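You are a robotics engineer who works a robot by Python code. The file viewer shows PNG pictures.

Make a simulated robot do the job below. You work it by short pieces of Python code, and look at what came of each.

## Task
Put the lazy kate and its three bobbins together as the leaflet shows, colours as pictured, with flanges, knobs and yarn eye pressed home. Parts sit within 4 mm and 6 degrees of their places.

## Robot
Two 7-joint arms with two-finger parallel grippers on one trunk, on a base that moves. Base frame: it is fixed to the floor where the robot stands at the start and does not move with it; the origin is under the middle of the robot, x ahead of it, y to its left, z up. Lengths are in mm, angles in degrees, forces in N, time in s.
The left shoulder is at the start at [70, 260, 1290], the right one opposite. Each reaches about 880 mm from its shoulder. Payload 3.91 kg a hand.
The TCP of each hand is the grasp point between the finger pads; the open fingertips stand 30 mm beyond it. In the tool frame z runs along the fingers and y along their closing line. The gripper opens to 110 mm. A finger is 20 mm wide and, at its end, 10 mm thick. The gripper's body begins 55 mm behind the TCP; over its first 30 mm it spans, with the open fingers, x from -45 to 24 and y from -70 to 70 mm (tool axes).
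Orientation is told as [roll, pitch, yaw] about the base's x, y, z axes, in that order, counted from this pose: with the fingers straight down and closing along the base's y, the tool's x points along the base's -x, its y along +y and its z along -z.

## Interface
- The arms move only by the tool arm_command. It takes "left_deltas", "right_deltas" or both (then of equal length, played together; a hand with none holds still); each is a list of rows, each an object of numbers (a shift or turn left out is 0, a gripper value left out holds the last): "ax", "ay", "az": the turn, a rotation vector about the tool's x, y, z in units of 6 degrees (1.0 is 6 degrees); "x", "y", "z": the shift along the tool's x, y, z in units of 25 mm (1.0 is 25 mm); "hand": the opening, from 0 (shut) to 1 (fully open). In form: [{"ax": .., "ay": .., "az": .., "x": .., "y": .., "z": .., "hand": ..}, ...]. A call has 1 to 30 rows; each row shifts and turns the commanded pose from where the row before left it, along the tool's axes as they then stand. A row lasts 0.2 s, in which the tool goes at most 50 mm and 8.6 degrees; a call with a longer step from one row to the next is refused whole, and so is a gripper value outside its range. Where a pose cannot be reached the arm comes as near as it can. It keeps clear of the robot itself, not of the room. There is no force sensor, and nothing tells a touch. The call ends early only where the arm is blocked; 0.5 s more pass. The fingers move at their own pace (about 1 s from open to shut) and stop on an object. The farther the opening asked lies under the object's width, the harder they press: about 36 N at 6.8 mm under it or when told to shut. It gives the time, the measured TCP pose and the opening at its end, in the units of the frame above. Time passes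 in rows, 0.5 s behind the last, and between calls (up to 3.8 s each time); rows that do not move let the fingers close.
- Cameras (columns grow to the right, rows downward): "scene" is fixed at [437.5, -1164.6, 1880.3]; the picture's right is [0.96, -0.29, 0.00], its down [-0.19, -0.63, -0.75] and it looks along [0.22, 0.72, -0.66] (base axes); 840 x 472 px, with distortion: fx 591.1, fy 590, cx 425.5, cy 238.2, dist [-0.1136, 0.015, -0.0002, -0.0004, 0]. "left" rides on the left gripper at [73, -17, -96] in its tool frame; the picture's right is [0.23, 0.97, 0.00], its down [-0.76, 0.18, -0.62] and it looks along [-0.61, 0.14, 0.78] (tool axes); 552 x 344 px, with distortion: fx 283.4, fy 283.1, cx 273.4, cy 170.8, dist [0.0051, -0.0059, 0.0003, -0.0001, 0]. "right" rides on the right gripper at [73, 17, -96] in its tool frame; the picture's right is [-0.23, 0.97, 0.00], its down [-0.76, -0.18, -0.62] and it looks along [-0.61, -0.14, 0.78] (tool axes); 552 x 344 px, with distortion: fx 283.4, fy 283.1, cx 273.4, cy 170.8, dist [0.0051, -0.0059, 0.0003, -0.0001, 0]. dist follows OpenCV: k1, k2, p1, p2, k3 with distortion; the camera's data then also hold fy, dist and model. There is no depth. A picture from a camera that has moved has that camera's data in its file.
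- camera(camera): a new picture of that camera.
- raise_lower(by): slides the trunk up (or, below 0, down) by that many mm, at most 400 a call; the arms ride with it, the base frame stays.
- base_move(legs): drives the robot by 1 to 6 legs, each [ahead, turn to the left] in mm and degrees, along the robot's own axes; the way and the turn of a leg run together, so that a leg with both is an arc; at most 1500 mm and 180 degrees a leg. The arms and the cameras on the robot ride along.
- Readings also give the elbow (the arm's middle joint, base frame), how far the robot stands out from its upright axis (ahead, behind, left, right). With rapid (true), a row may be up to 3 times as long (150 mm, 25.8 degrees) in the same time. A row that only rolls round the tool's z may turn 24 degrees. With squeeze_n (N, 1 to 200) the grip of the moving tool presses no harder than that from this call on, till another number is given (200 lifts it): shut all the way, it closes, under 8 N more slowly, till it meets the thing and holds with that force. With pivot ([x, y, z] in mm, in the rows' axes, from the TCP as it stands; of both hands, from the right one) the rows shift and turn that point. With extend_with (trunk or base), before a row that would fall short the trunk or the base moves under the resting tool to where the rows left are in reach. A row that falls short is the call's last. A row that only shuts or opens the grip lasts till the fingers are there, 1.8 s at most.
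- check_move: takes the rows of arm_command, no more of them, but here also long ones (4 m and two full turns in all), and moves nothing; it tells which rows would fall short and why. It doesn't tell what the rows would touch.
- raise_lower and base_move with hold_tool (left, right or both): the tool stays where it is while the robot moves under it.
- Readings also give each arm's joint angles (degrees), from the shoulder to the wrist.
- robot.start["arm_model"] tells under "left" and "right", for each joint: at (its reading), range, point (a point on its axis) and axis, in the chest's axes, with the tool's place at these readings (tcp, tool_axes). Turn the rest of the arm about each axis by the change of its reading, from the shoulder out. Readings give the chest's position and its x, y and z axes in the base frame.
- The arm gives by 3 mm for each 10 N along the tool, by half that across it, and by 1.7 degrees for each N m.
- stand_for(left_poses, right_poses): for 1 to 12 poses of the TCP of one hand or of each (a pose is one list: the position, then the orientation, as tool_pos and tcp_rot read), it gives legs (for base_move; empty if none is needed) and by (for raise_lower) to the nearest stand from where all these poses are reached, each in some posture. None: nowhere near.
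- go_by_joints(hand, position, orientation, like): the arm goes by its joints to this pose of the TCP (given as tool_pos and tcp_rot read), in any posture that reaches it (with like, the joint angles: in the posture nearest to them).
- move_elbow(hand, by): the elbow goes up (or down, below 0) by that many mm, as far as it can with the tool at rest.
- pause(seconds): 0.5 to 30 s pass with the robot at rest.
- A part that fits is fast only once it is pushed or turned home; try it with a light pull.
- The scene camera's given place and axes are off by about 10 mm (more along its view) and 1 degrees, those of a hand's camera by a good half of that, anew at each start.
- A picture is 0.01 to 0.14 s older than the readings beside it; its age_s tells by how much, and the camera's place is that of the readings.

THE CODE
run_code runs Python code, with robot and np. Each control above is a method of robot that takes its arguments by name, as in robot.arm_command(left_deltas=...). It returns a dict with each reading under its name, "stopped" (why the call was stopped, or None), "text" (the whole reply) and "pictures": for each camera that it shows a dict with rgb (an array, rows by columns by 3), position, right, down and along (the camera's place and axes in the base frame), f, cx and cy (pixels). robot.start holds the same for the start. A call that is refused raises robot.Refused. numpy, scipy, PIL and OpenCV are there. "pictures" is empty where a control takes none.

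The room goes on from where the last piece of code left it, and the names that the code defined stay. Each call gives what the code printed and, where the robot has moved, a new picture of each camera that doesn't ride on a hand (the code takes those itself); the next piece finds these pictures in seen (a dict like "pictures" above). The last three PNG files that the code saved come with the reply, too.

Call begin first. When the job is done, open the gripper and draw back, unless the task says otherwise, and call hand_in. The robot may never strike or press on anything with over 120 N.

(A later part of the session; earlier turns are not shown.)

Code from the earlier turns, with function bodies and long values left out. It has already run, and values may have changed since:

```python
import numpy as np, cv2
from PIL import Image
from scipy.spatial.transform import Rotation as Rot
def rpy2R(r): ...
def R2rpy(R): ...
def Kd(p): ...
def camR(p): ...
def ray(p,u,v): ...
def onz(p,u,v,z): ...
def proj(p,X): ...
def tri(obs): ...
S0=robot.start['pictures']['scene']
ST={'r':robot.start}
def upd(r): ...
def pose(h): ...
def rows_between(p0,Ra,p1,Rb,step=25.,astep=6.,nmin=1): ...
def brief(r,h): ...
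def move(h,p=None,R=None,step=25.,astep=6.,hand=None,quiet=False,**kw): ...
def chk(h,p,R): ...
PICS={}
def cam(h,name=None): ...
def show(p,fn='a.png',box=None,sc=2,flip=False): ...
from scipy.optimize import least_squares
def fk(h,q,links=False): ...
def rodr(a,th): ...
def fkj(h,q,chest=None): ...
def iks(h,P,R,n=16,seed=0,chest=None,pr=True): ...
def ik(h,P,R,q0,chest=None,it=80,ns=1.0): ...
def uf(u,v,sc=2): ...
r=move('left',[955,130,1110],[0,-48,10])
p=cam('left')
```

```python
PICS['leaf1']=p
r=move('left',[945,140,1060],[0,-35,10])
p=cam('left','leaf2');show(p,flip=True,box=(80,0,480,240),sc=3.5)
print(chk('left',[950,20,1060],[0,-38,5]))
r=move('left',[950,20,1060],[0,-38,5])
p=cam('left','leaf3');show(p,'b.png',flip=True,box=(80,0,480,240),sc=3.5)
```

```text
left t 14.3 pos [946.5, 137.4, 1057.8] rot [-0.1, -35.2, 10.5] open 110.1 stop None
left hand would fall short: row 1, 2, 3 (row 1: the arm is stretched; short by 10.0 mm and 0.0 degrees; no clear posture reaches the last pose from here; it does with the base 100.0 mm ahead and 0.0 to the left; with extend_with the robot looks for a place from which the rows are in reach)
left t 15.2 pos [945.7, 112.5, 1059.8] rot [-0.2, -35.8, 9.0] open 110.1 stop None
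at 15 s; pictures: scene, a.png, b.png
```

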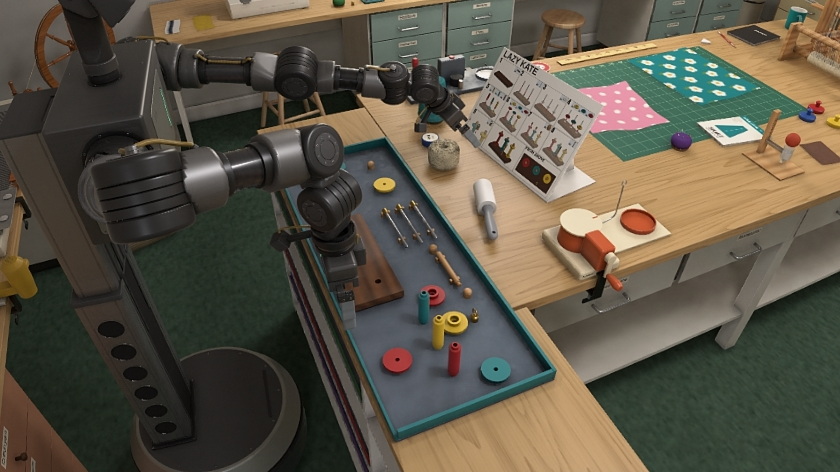

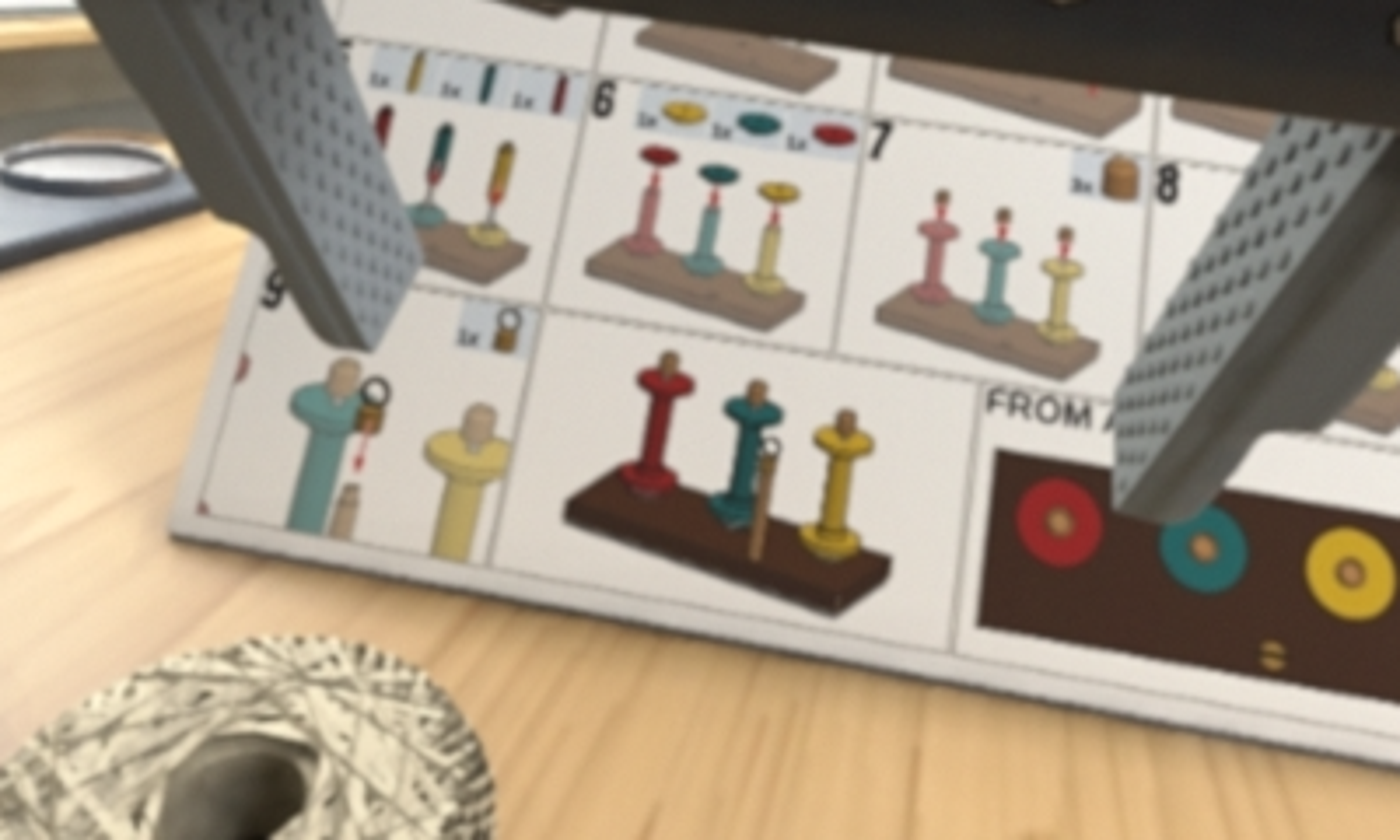

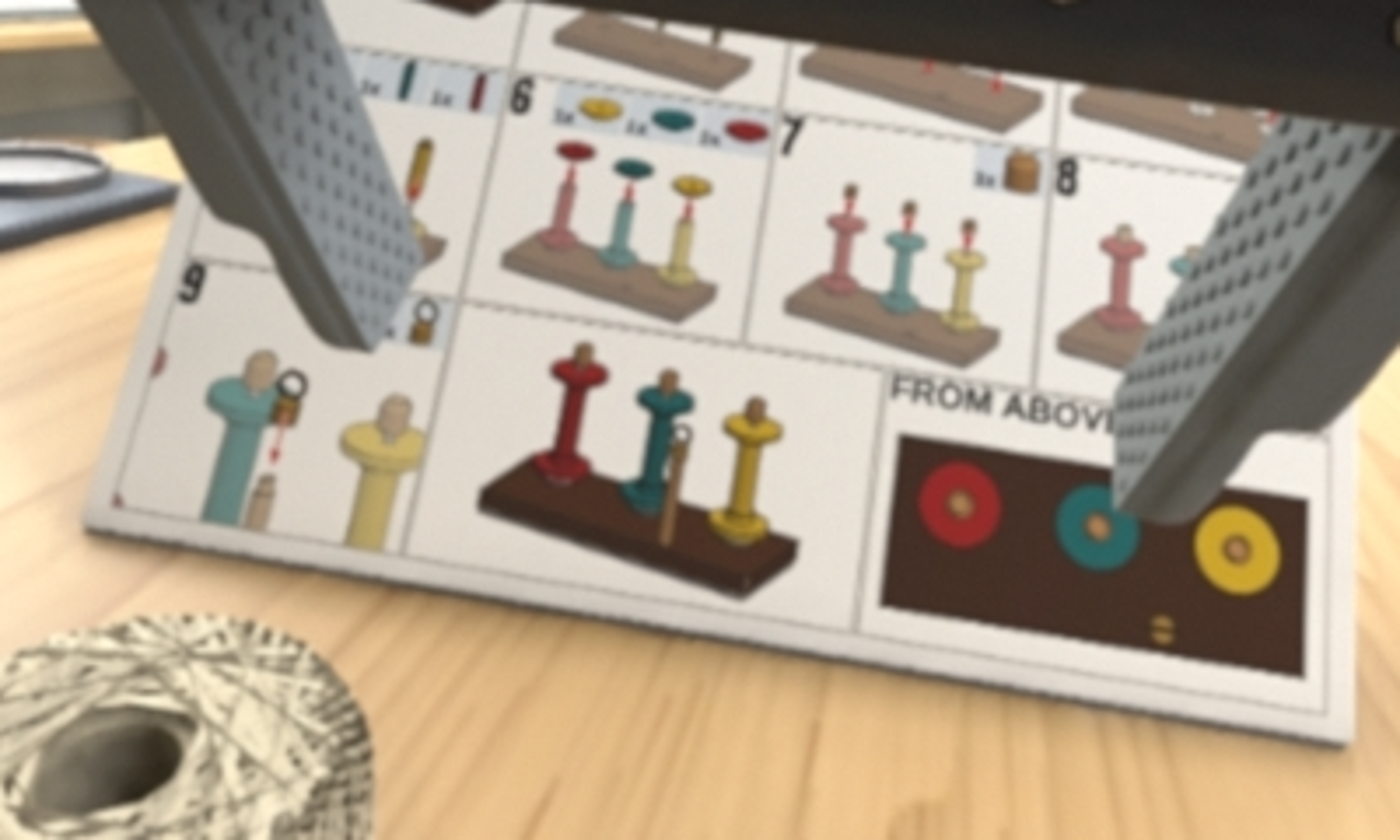

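```python
r=move('left',[850,160,1160],[0,-35,10])
print(r['left_joint angles'])
print(chk('left',[650,200,1100],[0,0,10]))
for yw in (0,-45,-90,90,180):
    print(yw);o=iks('left',[650,200,1080],[0,0,yw],n=10)
```

```text
left t 17.6 pos [849.4, 160.3, 1160.9] rot [0.2, -35.0, 10.0] open 110.1 stop None
[60.1, -2.4, -18.0, 74.9, -0.8, -101.8, 26.2]
left hand would fall short: row 2, 3, 4, 5, 6 (row 2: joint 6 at its end (1 is at the shoulder); short by 12.0 mm and 2.0 degrees; another posture of the arm reaches the last pose; with extend_with the robot looks for a place from which the rows are in reach)
0
   [ 112.   23. -119.   96.  -68.   18.  162.] margin 16 elbow [ 507.  380. 1416.]
-45
   [ 112.   23. -119.   96.  -68.   18.  117.] margin 16 elbow [ 507.  380. 1416.]
-90
   [ 112.   23. -119.   96.  -68.   18.   72.] margin 16 elbow [ 507.  380. 1416.]
90
   [ 112.   23. -119.   96.  -68.   18. -108.] margin 16 elbow [ 507.  380. 1416.]
180
   [ 112.   23. -119.   96.  -68.   18.  -18.] margin 16 elbow [ 507.  380. 1416.]
at 18 s; pictures: scene
```

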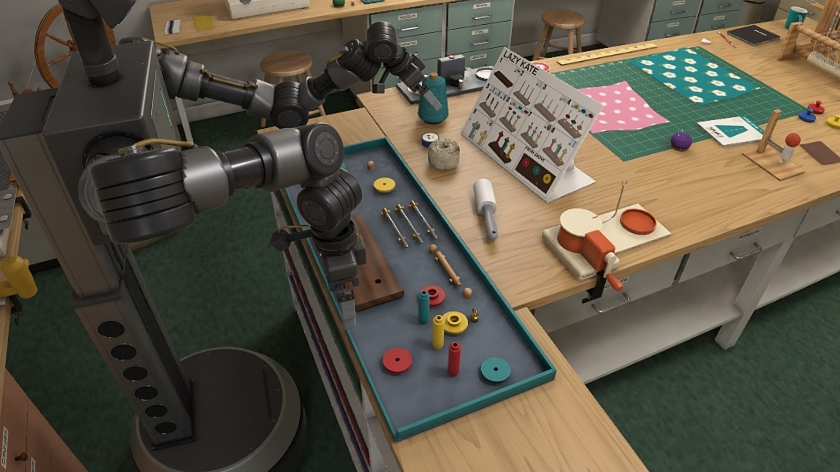

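```python
r=move('left',[780,200,1230],[0,-45,10])
r=upd(robot.go_by_joints(hand='left',position=[660,280,1150],orientation=[0,0,-80],like=[112,23,-119,96,-68,18,72]));print(r['text'])
p=cam('left','L1');show(p)
r=move('right',[620,-483,1120],[0,0,0]);print(r['right_joint angles'])
p=cam('right','R1');show(p,'b.png')
```

```text
left t 19.0 pos [779.7, 200.5, 1228.8] rot [-0.5, -45.1, 10.2] open 110.1 stop None
t: 22.9
left_tool_pos: [659.3, 280.8, 1151.0]
left_tcp_rot: [-0.1, 0.1, -80.3]
left_opening: 110.1
left_joint angles: [121.5, 29.9, -122.5, 93.6, -72.8, 26.0, 69.6]
left_elbow: [471.1, 425.8, 1457.8]
right_tool_pos: [509.2, -483.0, 1169.0]
right_tcp_rot: [-0.1, 0.0, 0.0]
right_opening: 110.4
right_joint angles: [-24.7, 123.3, 24.1, 115.3, -72.2, 24.8, 133.4]
right_elbow: [288.5, -571.4, 1480.2]
trunk travel left (down, up): [-805.0, 135.0]
robot x, y, heading: [99.7, 0.0, -0.2]
stands out: [631.0, 284.0, 508.0, 654.0]
chest position: [100.4, -1.5, 1295.7]
chest axes: [[1.0, 0.0001, -0.0002], [-0.0001, 1.0, 0.0002], [0.0002, -0.0002, 1.0]]
right t 25.0 pos [621.6, -483.2, 1120.0] rot [-0.1, 0.0, 0.0] open 110.4 stop None
[-46.7, 135.1, 27.7, 92.6, -60.1, 27.8, 128.7]
at 25 s; pictures: scene, a.png, b.png
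```

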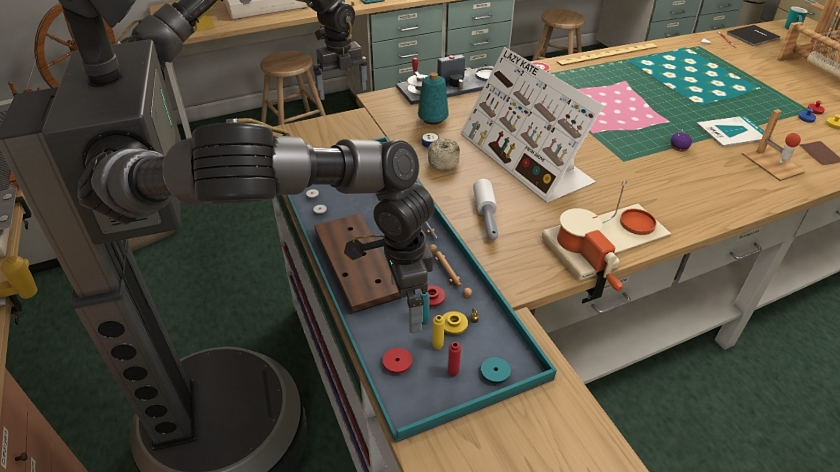

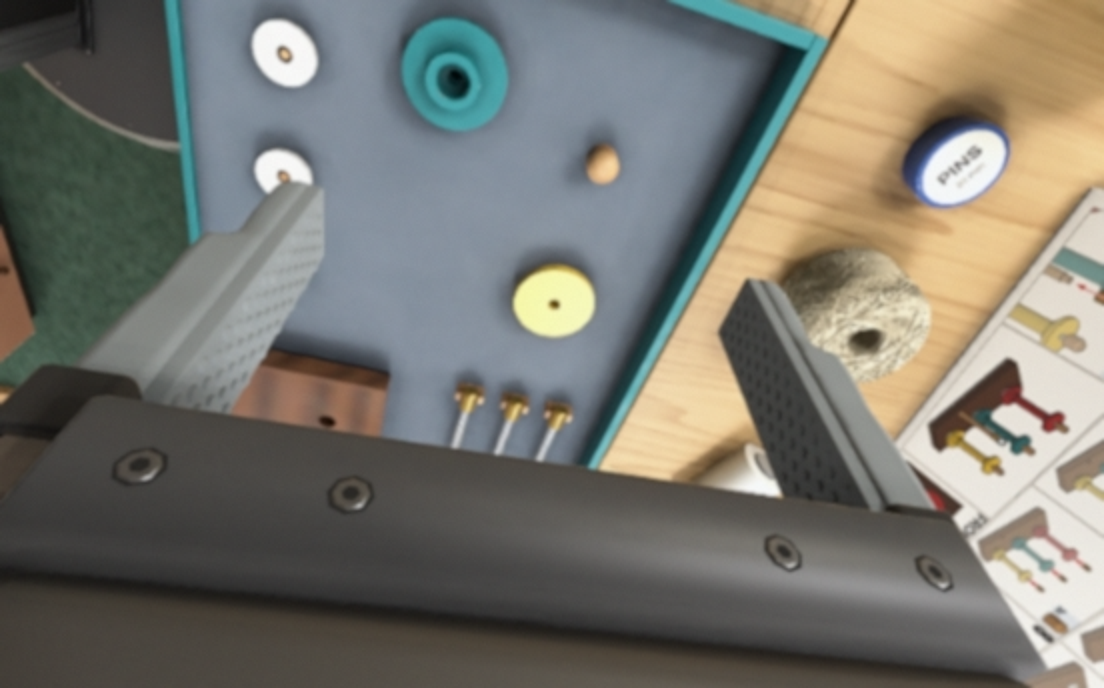

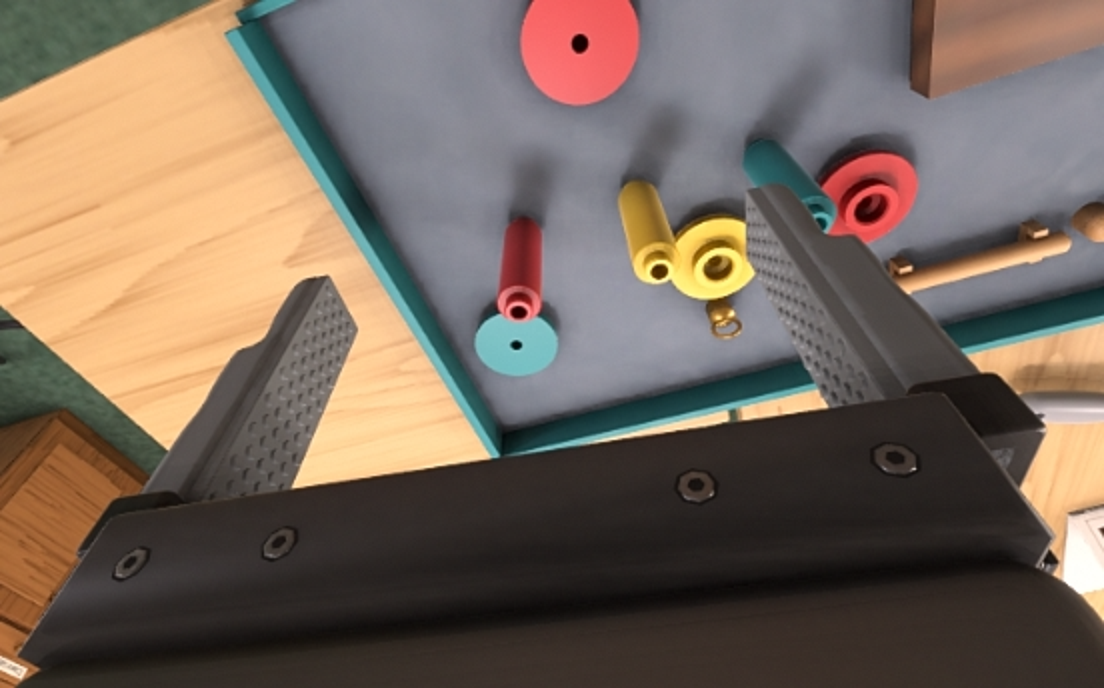

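```python
r=move('right',[620,-400,1180],[0,0,0])
r=upd(robot.go_by_joints(hand='right',position=[600,-300,1150],orientation=[0,0,90],like=[115,25,-120,100,-68,20,70]));print(r['text'])
p=cam('right','R2');show(p)
```

```text
right t 27.0 pos [621.4, -399.5, 1180.3] rot [-0.1, 0.0, 0.0] open 110.4 stop None
t: 33.5
left_tool_pos: [659.4, 281.3, 1150.8]
left_tcp_rot: [-0.1, 0.1, -80.3]
left_opening: 110.1
left_joint angles: [121.8, 29.7, -123.1, 93.7, -72.2, 26.2, 69.8]
left_elbow: [467.8, 422.4, 1459.0]
right_tool_pos: [599.7, -298.5, 1149.0]
right_tcp_rot: [0.1, 0.0, 89.8]
right_opening: 110.4
right_joint angles: [128.6, 36.2, -128.0, 110.0, -67.3, 24.2, 68.5]
right_elbow: [428.6, -464.8, 1479.9]
trunk travel left (down, up): [-805.0, 135.0]
robot x, y, heading: [99.7, 0.0, -0.2]
stands out: [631.0, 284.0, 507.0, 543.0]
chest position: [100.0, -0.3, 1295.0]
chest axes: [[1.0, 0.0001, -0.0002], [-0.0001, 1.0, -0.0002], [0.0002, 0.0002, 1.0]]
at 34 s; pictures: scene, a.png
```

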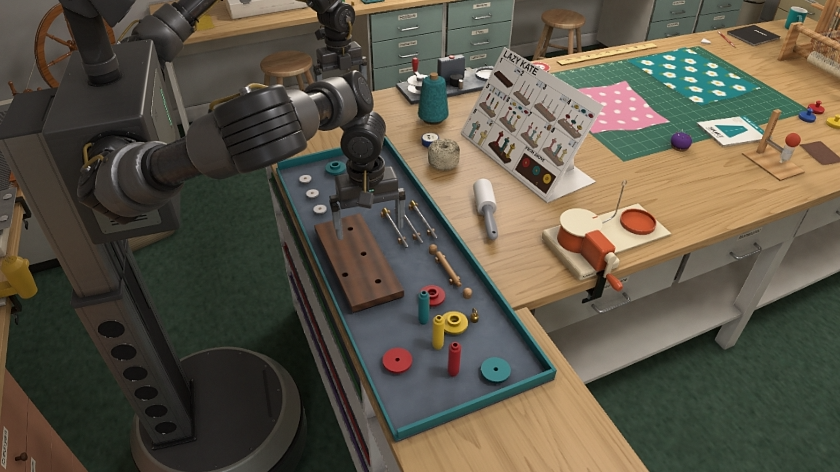

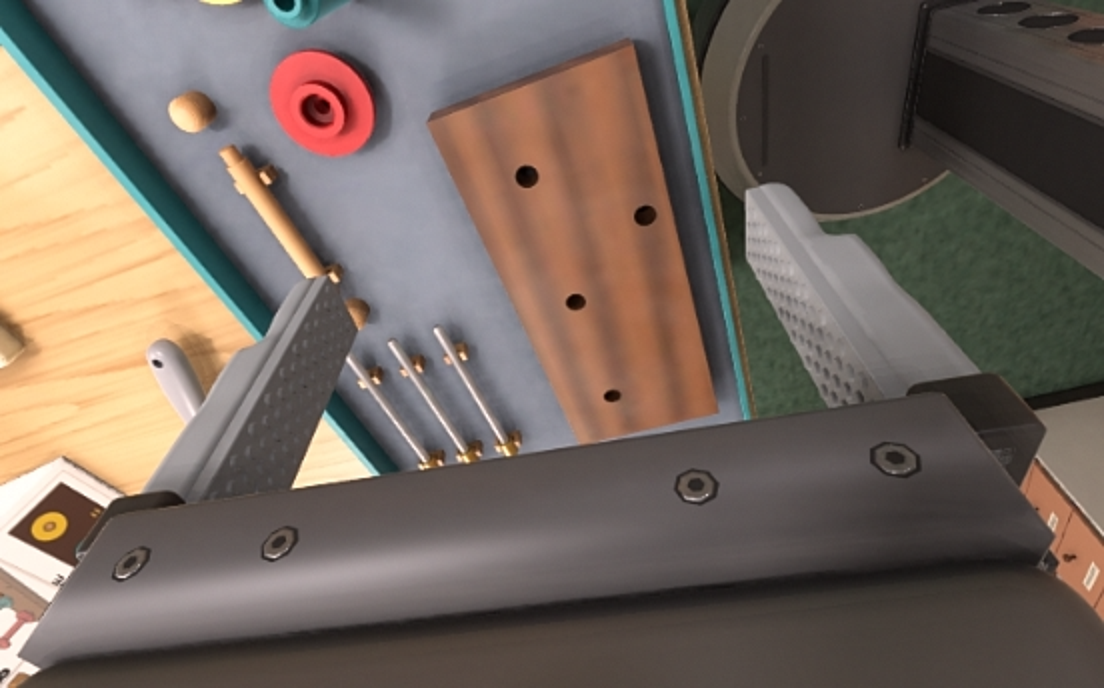

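```python
CAM0={}
for h,n in (('left','L1'),('right','R2')):
    p=PICS[n];CAM0[h]=(p['tR'].T@(p['position']-p['tp']),Rot.from_matrix(p['tR'].T@camR(p)).as_matrix());print(h,CAM0[h])
def viewpose(h,X,rpy,dist,uv=(275,105)):
    R=rpy2R(rpy);t,C=CAM0[h];d=np.array([(uv[0]-273.4)/283.4,(uv[1]-170.8)/283.1,1]);d/=np.linalg.norm(d)
    return np.array(X,float)-R@C@d*dist-R@t
def look(h,X,rpy,dist,name,uv=(275,105),zmin=1030):
    P=viewpose(h,X,rpy,dist,uv)
    if P[2]<zmin: print('too low',P);return None
    c=chk(h,P,rpy)
    if 'every row' not in c: print(name,c);return None
    r=move(h,P,rpy,step=35,astep=8,quiet=True);upd(robot.pause(seconds=0.5));print(name,ST['r'][h+'_tool_pos'],ST['r'][h+'_tcp_rot'],ST['r'][h+'_joint angles'])
    return cam(h,name)
def sheet(names,fn='a.png',cols=3,sc=1,box=(0,0,552,260)):
    ims=[Image.fromarray(PICS[n]['rgb']).crop(box) for n in names if n in PICS]
    w,hh=ims[0].size;w=int(w*sc);hh=int(hh*sc);rows=(len(ims)+cols-1)//cols
    S=Image.new('RGB',(w*cols,hh*rows))
    for i,im in enumerate(ims): S.paste(im.resize((w,hh),Image.BICUBIC),((i%cols)*w,(i//cols)*hh))
    S.save(fn)
T=[575,-170,935]
V=[([0,0,90],250),([0,0,45],230),([0,0,10],260),([0,20,100],260),([0,0,135],240),([0,0,180],240),([0,25,180],250),([0,0,225],240),([0,0,265],250)]
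for i,(o,d) in enumerate(V): look('right',T,o,d,'C%d'%i)
sheet(['C%d'%i for i in range(9)])
```

```text
left (array([ 73.29, -15.46, -94.95]), array([[ 0.23, -0.76, -0.61],
       [ 0.97,  0.18,  0.14],
       [ 0.  , -0.62,  0.78]]))
right (array([ 73.46,  17.71, -97.47]), array([[-0.23, -0.76, -0.61],
       [ 0.97, -0.18, -0.14],
       [-0.  , -0.62,  0.78]]))
C0 [569.5, -204.0, 1062.7] [0.2, 0.2, 90.2] [116.4, 25.8, -123.8, 117.5, -60.4, 11.5, 87.2]
C1 [557.7, -182.8, 1046.8] [0.0, -0.3, 45.1] [112.2, 24.3, -119.9, 119.1, -62.5, 7.9, 136.4]
C2 [540.2, -172.3, 1069.2] [0.2, -0.1, 12.7] [101.0, 27.2, -97.0, 122.2, -83.0, 7.2, 172.2]
C3 [566.2, -156.4, 1078.4] [0.2, 20.4, 100.1] [118.3, 4.0, -123.8, 112.7, -72.1, 16.0, 89.6]
C4 [592.7, -192.7, 1052.2] [-0.1, 0.1, 134.9] [115.8, 22.4, -126.7, 112.0, -57.3, 12.8, 40.8]
C5 [599.7, -173.9, 1055.0] [0.0, -0.2, 179.8] [115.1, 19.8, -125.4, 109.0, -58.0, 14.3, -4.1]
C6 [549.0, -177.5, 1063.1] [-0.4, 25.2, 180.0] [118.5, 16.8, -126.8, 137.7, -61.6, -23.4, 23.8]
C7 [599.7, -151.5, 1055.9] [0.0, -0.2, -135.2] [115.4, 16.3, -125.8, 108.3, -56.4, 14.8, -46.2]
C8 [582.8, -138.9, 1062.0] [0.1, -0.1, -94.9] [116.9, 15.1, -125.2, 111.8, -55.5, 14.3, -82.2]
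at 54 s; pictures: scene, a.png
```

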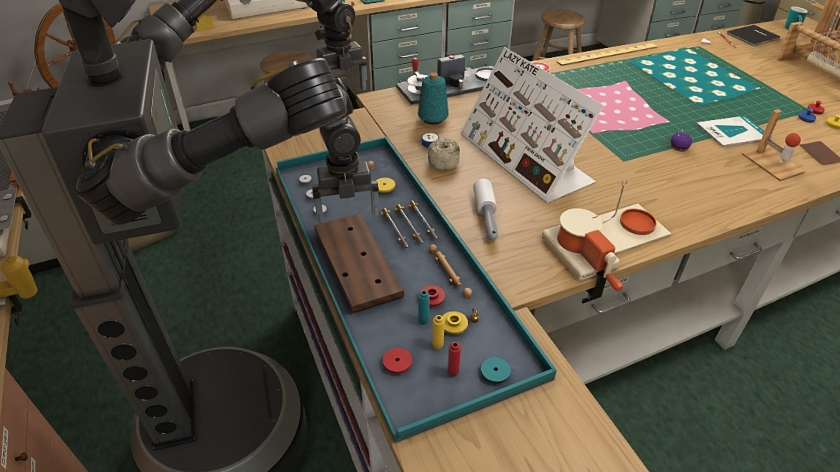

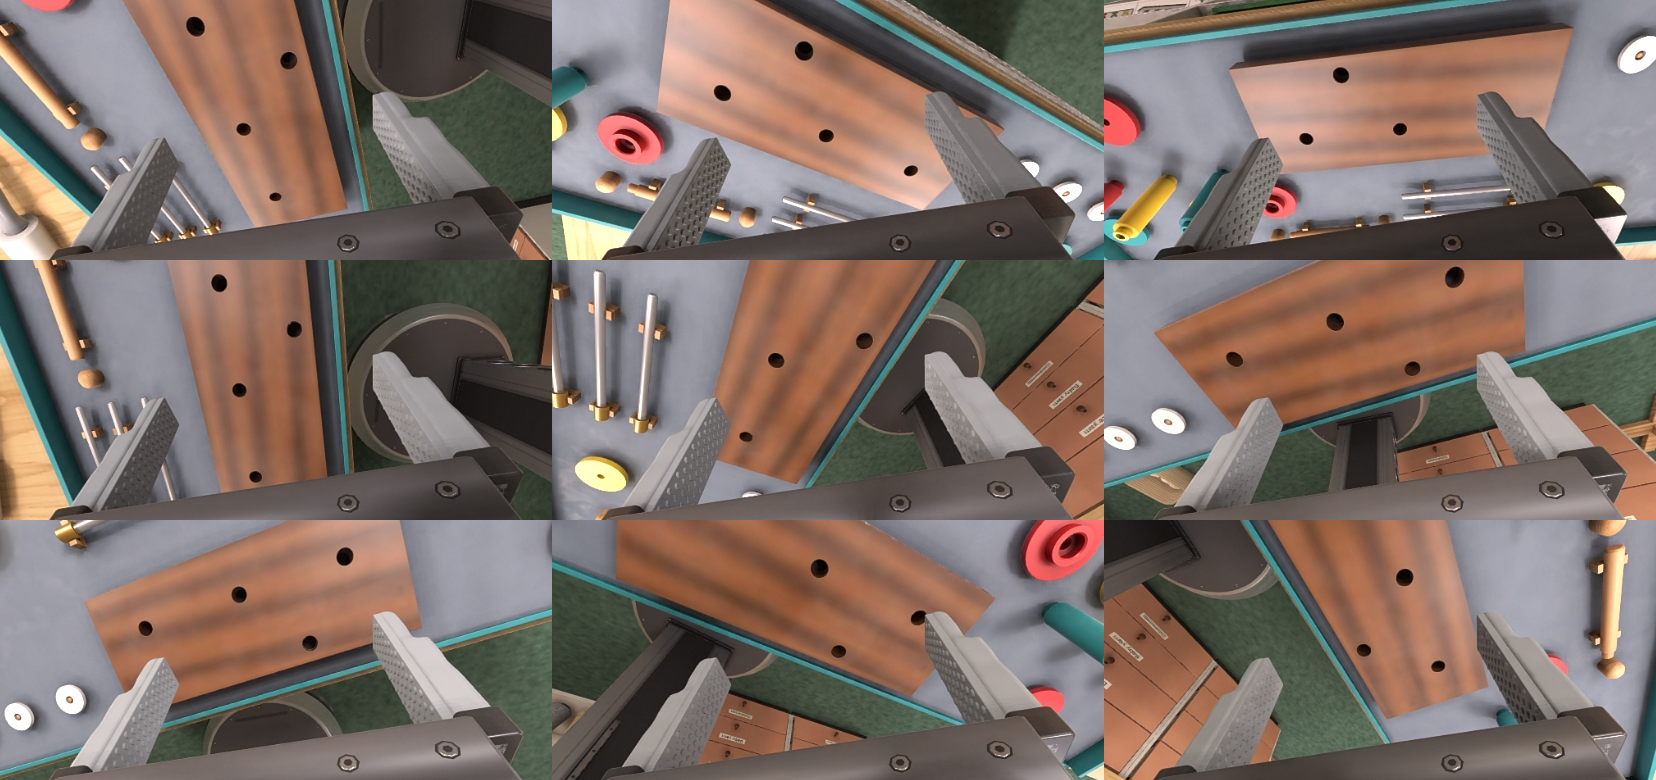

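```python
for i in range(9):
    p=PICS['C%d'%i];print(p['tR'].T@(p['position']-p['tp']),np.degrees(Rot.from_matrix(CAM0['right'][1].T@p['tR'].T@camR(p)).as_rotvec()))
from scipy import ndimage as ndi
def blob(p,u,v,rad=14,dark=True):
    g=p['rgb'][...,0].astype(float)
    u0,v0=int(round(u)),int(round(v))
    if u0-rad<0 or v0-rad<0 or u0+rad>=g.shape[1] or v0+rad>=g.shape[0]: return None
    w=g[v0-rad:v0+rad+1,u0-rad:u0+rad+1]
    bg=np.median(np.r_[w[0],w[-1],w[:,0],w[:,-1]])
    wb=cv2.resize(w,None,fx=8,fy=8,interpolation=cv2.INTER_CUBIC)
    m=wb<bg*0.62
    lab,n=ndi.label(m)
    if n==0: return None
    c=np.array(wb.shape)//2;best=None
    for k in range(1,n+1):
        mm=ndi.binary_fill_holes(lab==k)
        if mm.sum()<600 or mm[0].any() or mm[-1].any() or mm[:,0].any() or mm[:,-1].any(): continue
        y,x=ndi.center_of_mass(mm);d=np.hypot(y-c[0],x-c[1])
        if best is None or d<best[0]: best=(d,(x+.5)/8-.5+u0-rad,(y+.5)/8-.5+v0-rad,2*np.sqrt(mm.sum()/np.pi)/8)
    return best and best[1:]
H0={}
g={'Y':[('C0',195,26),('C1',170,93),('C6',345,37)],'T':[('C0',243,129),('C1',274,135),('C6',239,75)],'R':[('C0',275,196),('C1',358,171),('C6',146,108)],'P':[('C0',288,60),('C1',252,50),('C6',310,123)]}
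for k in g: H0[k],e=tri([(PICS[n],u,v) for n,u,v in g[k]]);print(k,H0[k],e)
OBS=[]
for i in range(9):
    p=PICS['C%d'%i]
    for k in H0:
        u,v=proj(p,H0[k])[0];b=blob(p,u,v,16)
        if b: 
            b=blob(p,b[0],b[1],13) or b
            OBS.append(('C%d'%i,k,b[0],b[1],b[2]))
print(len(OBS))
def fixcam(p,x):
    q=dict(p);C=Rot.from_matrix(camR(p)).as_matrix();C2=C@Rot.from_rotvec(np.radians(x[3:6])).as_matrix()
    q['position']=p['position']+C@x[:3];q['right'],q['down'],q['along']=C2.T;return q
ks=list(H0)
def res(x):
    out=[]
    for n,k,u,v,d in OBS:
        j=ks.index(k);out+=list(proj(fixcam(PICS[n],x),x[6+3*j:9+3*j])[0]-[u,v])
    return np.array(out)
s=least_squares(res,np.r_[np.zeros(6),np.concatenate([H0[k] for k in ks])],loss='soft_l1')
print(s.x[:6]);print(s.x[6:].reshape(-1,3));print(np.std(s.fun))
cov=np.linalg.inv(s.jac.T@s.jac)*np.var(s.fun);print(np.sqrt(np.diag(cov)))
for o,e in zip(OBS,s.fun.reshape(-1,2)):
    q=fixcam(PICS[o[0]],s.x);j=ks.index(o[1]);print(o[0],o[1],e,end=' | ')
```

```text
[ 71.27  18.78 -95.69] [-0.12 -0.12 -0.04]
[ 73.43  17.67 -95.79] [ 0.02 -0.14  0.08]
[ 74.22  18.23 -96.67] [-0.02 -0.1   0.03]
[ 72.08  19.16 -94.97] [ 0.01 -0.05  0.02]
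[ 69.99  18.73 -96.21] [ 0.04 -0.08  0.14]
[ 73.23  17.04 -94.56] [ 0.15 -0.04  0.09]
[ 73.72  16.13 -95.72] [ 0.04 -0.01  0.17]
[ 71.78  15.94 -95.75] [ 0.15 -0.04  0.09]
[ 71.99  16.46 -95.8 ] [ 0.07 -0.06  0.08]
Y [ 619.73 -240.99  918.88] [0.81, 2.97, 3.5]
T [ 610.11 -145.28  916.88] [1.01, 3.34, 3.62]
R [600.02 -50.79 918.01] [0.58, 3.0, 3.57]
P [ 555.06 -199.71  916.49] [0.76, 3.07, 3.22]
32
[ 10.28   9.89 -30.31   0.42  -1.92   2.54]
[[ 619.18 -251.76  916.29]
 [ 613.56 -144.09  915.9 ]
 [ 607.96  -31.86  910.38]
 [ 548.44 -201.67  915.93]]
1.5222658745622777
[ 5.39 10.17 33.78  0.94  1.22  1.95  6.45 10.5   3.76  5.1   3.58  3.66  6.79 18.15  5.36  3.61  4.28  3.86]
C0 Y [-0.78 -0.01] | C0 T [-0.73 -0.12] | C0 R [ 0.31 -0.13] | C0 P [-1.11 -0.47] | C1 Y [1.35 0.  ] | C1 T [ 0.42 -0.22] | C1 R [ 1.94 -1.64] | C1 P [ 0.42 -0.01] | C2 Y [ 0.62 -0.26] | C2 T [ 0.63 -0.32] | C2 R [-10.57   3.42] | C2 P [ 0.54 -0.61] | C3 Y [ 0.12 -0.47] | C3 T [-0.37 -0.37] | C3 R [0.24 1.08] | C3 P [-0.18 -0.47] | C4 T [-0.84 -0.11] | C4 R [-0.93 -0.28] | C4 P [-1.2  -0.09] | C5 T [0.31 1.68] | C5 R [-0.76  0.28] | C5 P [0.2  1.33] | C6 Y [0.07 0.06] | C6 T [ 0.08 -0.07] | C6 R [0.97 0.11] | C6 P [-0.31  0.31] | C7 Y [0.3  0.03] | C7 T [ 0.34 -0.23] | C7 P [0.47 0.  ] | C8 Y [-0.14  0.43] | C8 T [-0.24  0.02] | C8 P [-0.    0.28] |
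at 54 s; pictures: none, as the robot has not moved
```

```python
for i in range(4):
    r=upd(robot.pause(seconds=0.5));c=robot.camera(camera='right');p=c['pictures']['right'];P,R=pose('right')
    b=blob(p,300,57,16)
    print(r['t'],r['right_tool_pos'],r['right_tcp_rot'],r['chest position'],p['position'],R.T@(p['position']-P),b)
print(c['text']);print(c['taken'])
for i in range(3):
    c=robot.camera(camera='right');p=c['pictures']['right'];print(p['position'],p['along'],blob(p,300,57,16))
```

```text
54.6 [582.9, -139.0, 1062.0] [0.1, -0.1, -94.9] [99.0, 0.4, 1295.4] [ 605.2  -68.4 1157.7] [ 72.08  16.36 -95.8 ] (np.float64(300.1049587548374), np.float64(56.98097715391404), np.float64(17.117948025393282))
55.1 [582.9, -139.0, 1062.0] [0.1, -0.1, -94.9] [99.0, 0.4, 1295.4] [ 605.2  -68.5 1157.7] [ 71.98  16.36 -95.8 ] (np.float64(300.08216806950855), np.float64(56.96193660059734), np.float64(17.119691226880388))
55.6 [582.8, -139.0, 1062.0] [0.1, -0.1, -94.9] [99.0, 0.4, 1295.4] [ 605.2  -68.5 1157.7] [ 71.99  16.46 -95.8 ] (np.float64(300.1099175935974), np.float64(56.959525908844284), np.float64(17.12666225854773))
56.2 [582.8, -139.0, 1062.0] [0.1, -0.1, -94.9] [99.0, 0.4, 1295.4] [ 605.2  -68.5 1157.7] [ 71.99  16.46 -95.8 ] (np.float64(300.09706941048626), np.float64(56.96433543873947), np.float64(17.115042295029053))
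taken

[ 605.2  -68.5 1157.7] [-0.19 -0.59 -0.78] (np.float64(300.0924843707529), np.float64(56.964324544713236), np.float64(17.11039210005257))
[ 605.2  -68.5 1157.7] [-0.19 -0.59 -0.78] (np.float64(300.09315075479395), np.float64(56.96202230382157), np.float64(17.10457757849274))
[ 605.2  -68.5 1157.7] [-0.19 -0.59 -0.78] (np.float64(300.0996398967251), np.float64(56.961093558907464), np.float64(17.111554767270988))
at 56 s; pictures: scene
```

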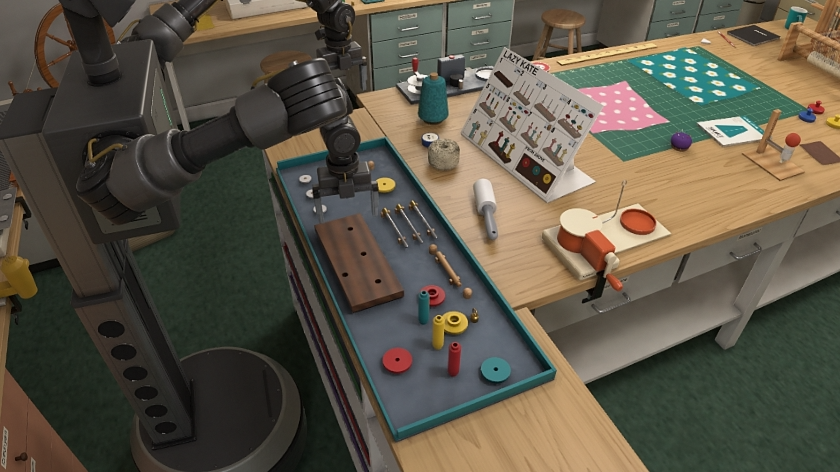

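```python
V=[([0,0,225],330,(250,90)),([0,0,190],330,(200,70)),([0,15,180],380,(300,110)),([0,40,185],230,(275,100)),([0,0,160],215,(275,110)),([0,0,130],350,(300,60)),([0,0,90],370,(230,80)),([0,-15,90],300,(275,110)),([0,30,90],240,(275,110)),([0,0,45],360,(260,70)),([0,0,30],215,(275,110)),([0,-20,60],280,(275,100))]
for i,(o,d,uv) in enumerate(V): look('right',[590,-170,917],o,d,'C%d'%(i+9),uv,zmin=1005)
sheet(['C%d'%i for i in range(9,21)])
```

```text
C9 [646.6, -165.2, 1124.3] [0.1, 0.2, -134.9] [119.6, 17.3, -122.3, 97.1, -63.9, 25.0, -57.4]
C10 [614.6, -251.9, 1122.5] [0.1, -0.1, -170.0] [120.9, 30.7, -121.8, 107.2, -68.2, 20.8, -26.9]
C11 [623.0, -153.4, 1176.2] [0.0, 14.9, 179.8] [125.0, 21.0, -113.4, 112.9, -68.2, 11.3, 0.4]
C12 [536.9, -177.1, 1019.8] [0.2, 39.0, -174.7] [114.2, -2.8, -146.0, 143.9, -61.2, -54.7, 45.2]
C13 [609.9, -179.2, 1011.5] [-0.5, 0.0, 160.0] [107.2, 21.3, -122.6, 105.5, -60.3, 8.6, 12.0]
C14 [630.9, -178.7, 1150.9] [0.2, -0.2, 129.9] [119.8, 21.5, -115.2, 100.1, -71.9, 25.0, 36.5]
C15 [525.5, -214.2, 1162.9] [-0.4, 0.2, 89.9] [126.4, 31.9, -111.9, 127.3, -70.4, 22.8, 93.6]
C16 [579.7, -268.3, 1066.2] [-0.2, -14.8, 90.1] [111.8, 46.7, -117.5, 115.3, -59.6, 14.3, 68.9]
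C17 [582.7, -136.6, 1036.1] [0.3, 29.7, 90.2] [111.8, -7.7, -130.2, 97.6, -75.8, 21.2, 93.9]
C18 [548.5, -179.8, 1160.3] [0.1, 0.3, 44.9] [126.4, 25.2, -114.9, 120.3, -66.5, 24.3, 138.0]
C19 [572.6, -176.7, 1010.9] [0.1, -0.1, 30.1] [107.1, 22.5, -121.0, 113.8, -61.5, 4.9, 148.1]
C20 [536.8, -244.2, 1051.6] [-0.2, -20.0, 60.0] [112.5, 49.6, -120.9, 131.8, -51.8, -4.6, 108.2]
at 81 s; pictures: scene, a.png
```

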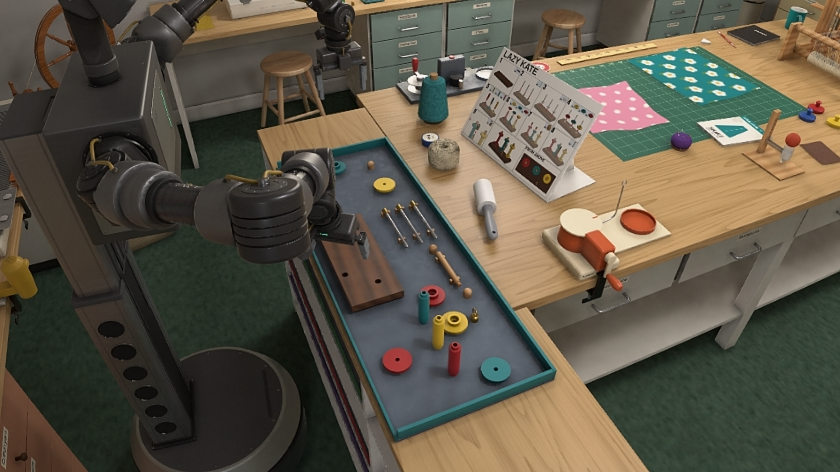

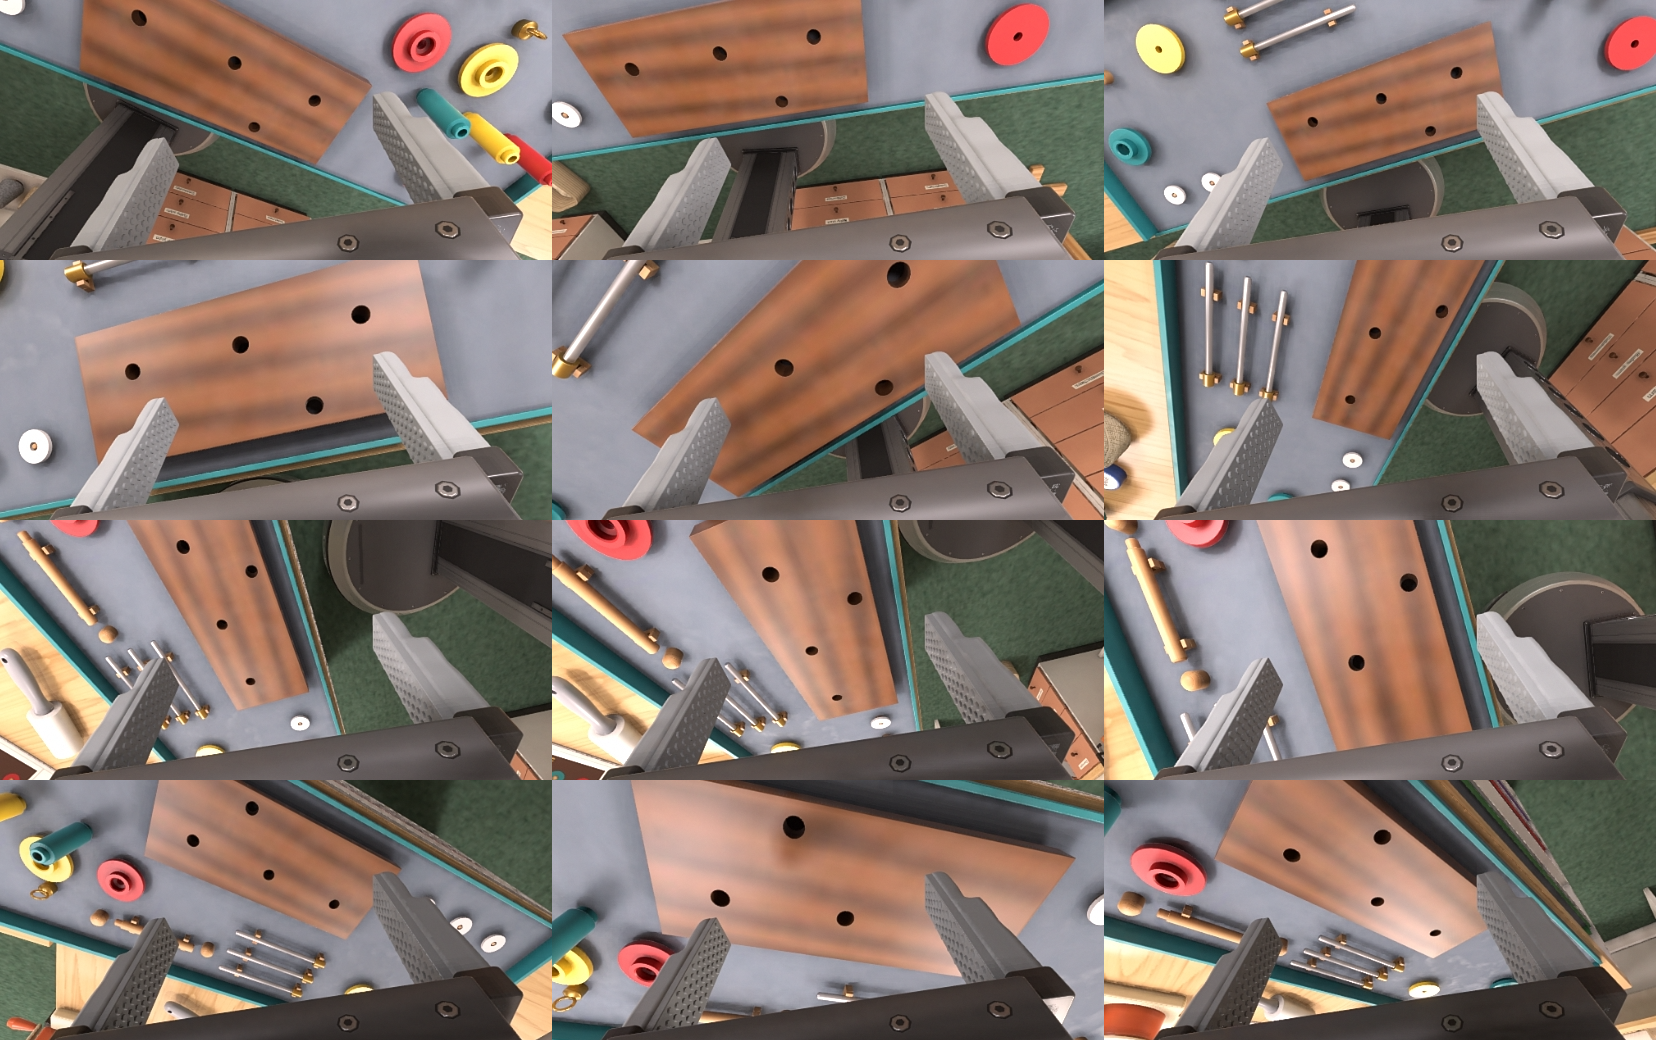

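```python
OBS=[]
for i in range(21):
    p=PICS['C%d'%i]
    for k in H0:
        if (i,k) in [(2,'R'),(17,'R'),(19,'R')]: continue
        u,v=proj(p,H0[k])[0];b=blob(p,u,v,16)
        if b and np.hypot(b[0]-u,b[1]-v)<10: 
            b=blob(p,b[0],b[1],14) or b
            OBS.append(('C%d'%i,k,b[0],b[1],b[2]))
print(len(OBS))
Cn=Rot.from_matrix(np.array([PICS['C%d'%i]['tR'].T@camR(PICS['C%d'%i]) for i in range(21)])).mean().as_matrix()
tn=np.mean([PICS['C%d'%i]['tR'].T@(PICS['C%d'%i]['position']-PICS['C%d'%i]['tp']) for i in range(21)],0)
print(tn,Cn)
def blend(p,w):
    q=dict(p);q['position']=(1-w)*p['position']+w*(p['tp']+p['tR']@tn)
    q['right'],q['down'],q['along']=Rot.from_matrix([camR(p),p['tR']@Cn]).mean([1-w,w]).as_matrix().T;return q
for w in (0,0.5,1):
    B={n:blend(PICS[n],w) for n in set(o[0] for o in OBS)}
    def res(x):
        out=[];F={n:fixcam(B[n],x) for n in B}
        for n,k,u,v,d in OBS:
            j=ks.index(k);out+=list(proj(F[n],x[6+3*j:9+3*j])[0]-[u,v])
        return np.array(out)
    s=least_squares(res,np.r_[np.zeros(6),np.concatenate([H0[k] for k in ks])],loss='soft_l1')
    print(w,s.x[:6]);print(s.x[6:].reshape(-1,3));print('rms',np.std(s.fun),np.abs(s.fun).max())
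    cov=np.linalg.inv(s.jac.T@s.jac)*np.var(s.fun);print(np.sqrt(np.diag(cov)))
```

```text
72
[ 72.12  17.45 -95.58] [[-0.23 -0.76 -0.61]
 [ 0.97 -0.18 -0.14]
 [-0.   -0.62  0.78]]
0 [ 3.21  1.17 -9.97 -0.21  0.2  -0.25]
[[ 620.42 -243.03  916.73]
 [ 609.15 -143.84  916.79]
 [ 597.78  -44.2   916.43]
 [ 552.32 -200.54  916.66]]
rms 0.6863408497516608 1.8357597463970734
[0.57 0.62 1.17 0.13 0.13 0.18 0.36 0.36 0.56 0.23 0.24 0.52 0.52 0.72 0.87 0.24 0.25 0.51]
0.5 [  2.39   1.13 -10.69  -0.16   0.32  -0.16]
[[ 620.97 -243.71  915.84]
 [ 609.72 -143.92  915.7 ]
 [ 598.32  -44.01  915.6 ]
 [ 552.56 -200.94  915.85]]
rms 0.460159076184021 1.0843166024635877
[0.37 0.39 0.73 0.08 0.08 0.12 0.22 0.22 0.34 0.15 0.16 0.34 0.32 0.47 0.53 0.15 0.16 0.32]
1 [  1.62   1.16 -11.99  -0.14   0.44  -0.1 ]
[[ 621.64 -244.41  915.03]
 [ 610.3  -143.91  914.71]
 [ 598.72  -43.71  915.15]
 [ 552.68 -201.37  915.03]]
rms 0.6192093127617262 1.9406619893682375
[0.52 0.53 1.02 0.1  0.12 0.16 0.31 0.32 0.49 0.21 0.22 0.49 0.46 0.65 0.77 0.21 0.22 0.48]
at 81 s; pictures: none, as the robot has not moved
```

```python
def campose(p,x):
    b=blend(p,0.5);return fixcam(b,x)
names=sorted(set(o[0] for o in OBS));B={n:blend(PICS[n],.5) for n in names}
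def BA(freef):
    def res(x):
        out=[];F={}
        for i,n in enumerate(names):
            d=x[19+6*i:25+6*i];b=dict(B[n]);dR=Rot.from_rotvec(np.radians(d[3:])).as_matrix()
            b['position']=b['position']+d[:3];b['right'],b['down'],b['along']=(dR@camR(b)).T
            b['f']=b['f']*(1+x[18]/100);b['fy']=b['fy']*(1+x[18]/100)
            F[n]=fixcam(b,x);out+=list(d[:3]/0.55)+list(d[3:]/0.06)
        for n,k,u,v,d in OBS:
            j=ks.index(k);out+=list((proj(F[n],x[6+3*j:9+3*j])[0]-[u,v])/0.15)
        out.append(x[18]/(1 if freef else 1e-3))
        return np.array(out)
    s=least_squares(res,np.r_[2,1,-10,0,0,0,np.concatenate([H0[k] for k in ks]),0,np.zeros(6*len(names))],loss='soft_l1',f_scale=2)
    cov=np.linalg.inv(s.jac.T@s.jac);print(s.x[:6],'f%',s.x[18]);print(s.x[6:18].reshape(-1,3));print('sd',np.sqrt(np.diag(cov))[:19]);print('pix rms',np.std(s.fun[6*len(names):-1])*.15,'pose',np.std(s.x[19:].reshape(-1,6),0))
    return s
s1=BA(True);s0=BA(False)
HE={'right':s0.x[:6].copy()};HOLE={k:s0.x[6+3*j:9+3*j].copy() for j,k in enumerate(ks)}
print(np.linalg.norm(HOLE['Y']-HOLE['T']),np.linalg.norm(HOLE['R']-HOLE['T']))
print('cam in tool',tn+Cn@HE['right'][:3])
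```

```text
[  1.65   1.43 -10.41  -0.09   0.5   -0.24] f% 0.014142704855249742
[[ 621.19 -243.53  915.71]
 [ 609.55 -143.93  915.76]
 [ 597.89  -44.32  915.8 ]
 [ 552.58 -201.    915.87]]
sd [0.44 0.56 1.06 0.09 0.12 0.17 0.33 0.29 0.61 0.2  0.21 0.62 0.46 0.49 0.67 0.22 0.22 0.61 0.34]
pix rms 0.03391875448199912 pose [0.34 0.33 0.23 0.02 0.02 0.02]
[  1.65   1.43 -10.39  -0.09   0.5   -0.24] f% 1.2142570413221205e-07
[[ 621.19 -243.53  915.71]
 [ 609.55 -143.93  915.75]
 [ 597.9   -44.31  915.79]
 [ 552.58 -201.    915.86]]
sd [0.44 0.56 0.94 0.08 0.12 0.17 0.33 0.28 0.61 0.2  0.2  0.61 0.46 0.42 0.66 0.22 0.22 0.61 0.  ]
pix rms 0.0339581854599165 pose [0.34 0.33 0.23 0.02 0.02 0.02]
100.27791279149581 100.3003721430217
cam in tool [  76.96   20.28 -104.6 ]
at 81 s; pictures: none, as the robot has not moved
```

```python
def cp(p):
    if isinstance(p,str): p=PICS[p]
    if p.get('h') in HE and not p.get('fixed'):
        q=campose(p,HE[p['h']]);q['fixed']=True;return q
    return p
for n,k,u,v,d in OBS[:12]:
    q=cp(n);th=np.linspace(0,2*np.pi,60);c=proj(q,HOLE[k]+6*np.c_[np.cos(th),np.sin(th),0*th]).astype(np.float32)
    print(k,round(12*d/(2*np.sqrt(cv2.contourArea(c)/np.pi)),2),end='; ')
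print()
def ortho(p,cx,cy,z,w,h,sc=6,grid=10):
    q=cp(p);W=int(w*sc);Hh=int(h*sc)
    jj,ii=np.meshgrid(np.arange(W),np.arange(Hh))
    X=np.stack([cx+h/2-ii/sc,cy+w/2-jj/sc,np.full(ii.shape,z,float)],-1).reshape(-1,3)
    c=(X-q['position'])@camR(q);x=c[:,0]/c[:,2];y=c[:,1]/c[:,2];r2=x*x+y*y;k1,k2,p1,p2,_=q['dist'];f=1+k1*r2+k2*r2*r2
    u=(x*f+2*p1*x*y+p2*(r2+2*x*x))*q['f']+q['cx'];v=(y*f+p1*(r2+2*y*y)+2*p2*x*y)*q['fy']+q['cy']
    im=cv2.remap(q['rgb'],u.reshape(Hh,W).astype(np.float32),v.reshape(Hh,W).astype(np.float32),cv2.INTER_CUBIC)
    if grid:
        o=im.copy()
        for gx in np.arange(np.ceil((cx-h/2)/grid)*grid,cx+h/2,grid):
            i=int(round((cx+h/2-gx)*sc));cv2.line(o,(0,i),(W,i),(255,255,255),1);cv2.putText(im,'%d'%gx,(2,i-2),0,0.4,(255,255,0),1);cv2.putText(o,'%d'%gx,(2,i-2),0,0.4,(255,255,0),1)
        for gy in np.arange(np.ceil((cy-w/2)/grid)*grid,cy+w/2,grid):
            j=int(round((cy+w/2-gy)*sc));cv2.line(o,(j,0),(j,Hh),(255,255,255),1);cv2.putText(im,'%d'%gy,(j+2,12),0,0.4,(255,255,0),1);cv2.putText(o,'%d'%gy,(j+2,12),0,0.4,(255,255,0),1)
        im=cv2.addWeighted(im,0.75,o,0.25,0)
    return im
def save(im,fn='a.png'): Image.fromarray(im).save(fn)
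r=move('right',[600,-170,1080],[0,0,90],step=35,astep=8)
look('right',[730,-70,905],[0,10,180],220,'S1',zmin=990)
look('right',[730,-70,905],[0,10,100],220,'S2',zmin=990)
look('right',[730,-70,905],[0,-10,30],220,'S3',zmin=990)
sheet(['S1','S2','S3'],cols=1,sc=2,box=(0,0,552,230))
```

```text
Y 14.69; T 14.37; R 14.3; P 14.7; Y 14.6; T 14.25; R 14.53; P 14.69; Y 14.66; T 14.26; P 14.81; Y 14.75; 
right t 83.0 pos [602.1, -171.1, 1079.1] rot [0.1, 0.0, 90.0] open 110.4 stop None
S1 [728.0, -72.8, 1008.7] [0.0, 10.0, 180.0] [104.5, 0.4, -127.5, 74.3, -54.6, 13.9, -13.1]
S2 [728.6, -72.1, 1006.5] [-0.1, 10.0, 100.2] [97.2, -9.1, -121.0, 49.8, -77.2, 19.2, 48.4]
S3 [699.2, -85.4, 1003.8] [0.0, -9.9, 29.9] [93.1, 12.1, -102.3, 81.0, -71.3, -1.4, 129.3]
at 93 s; pictures: scene, a.png
```

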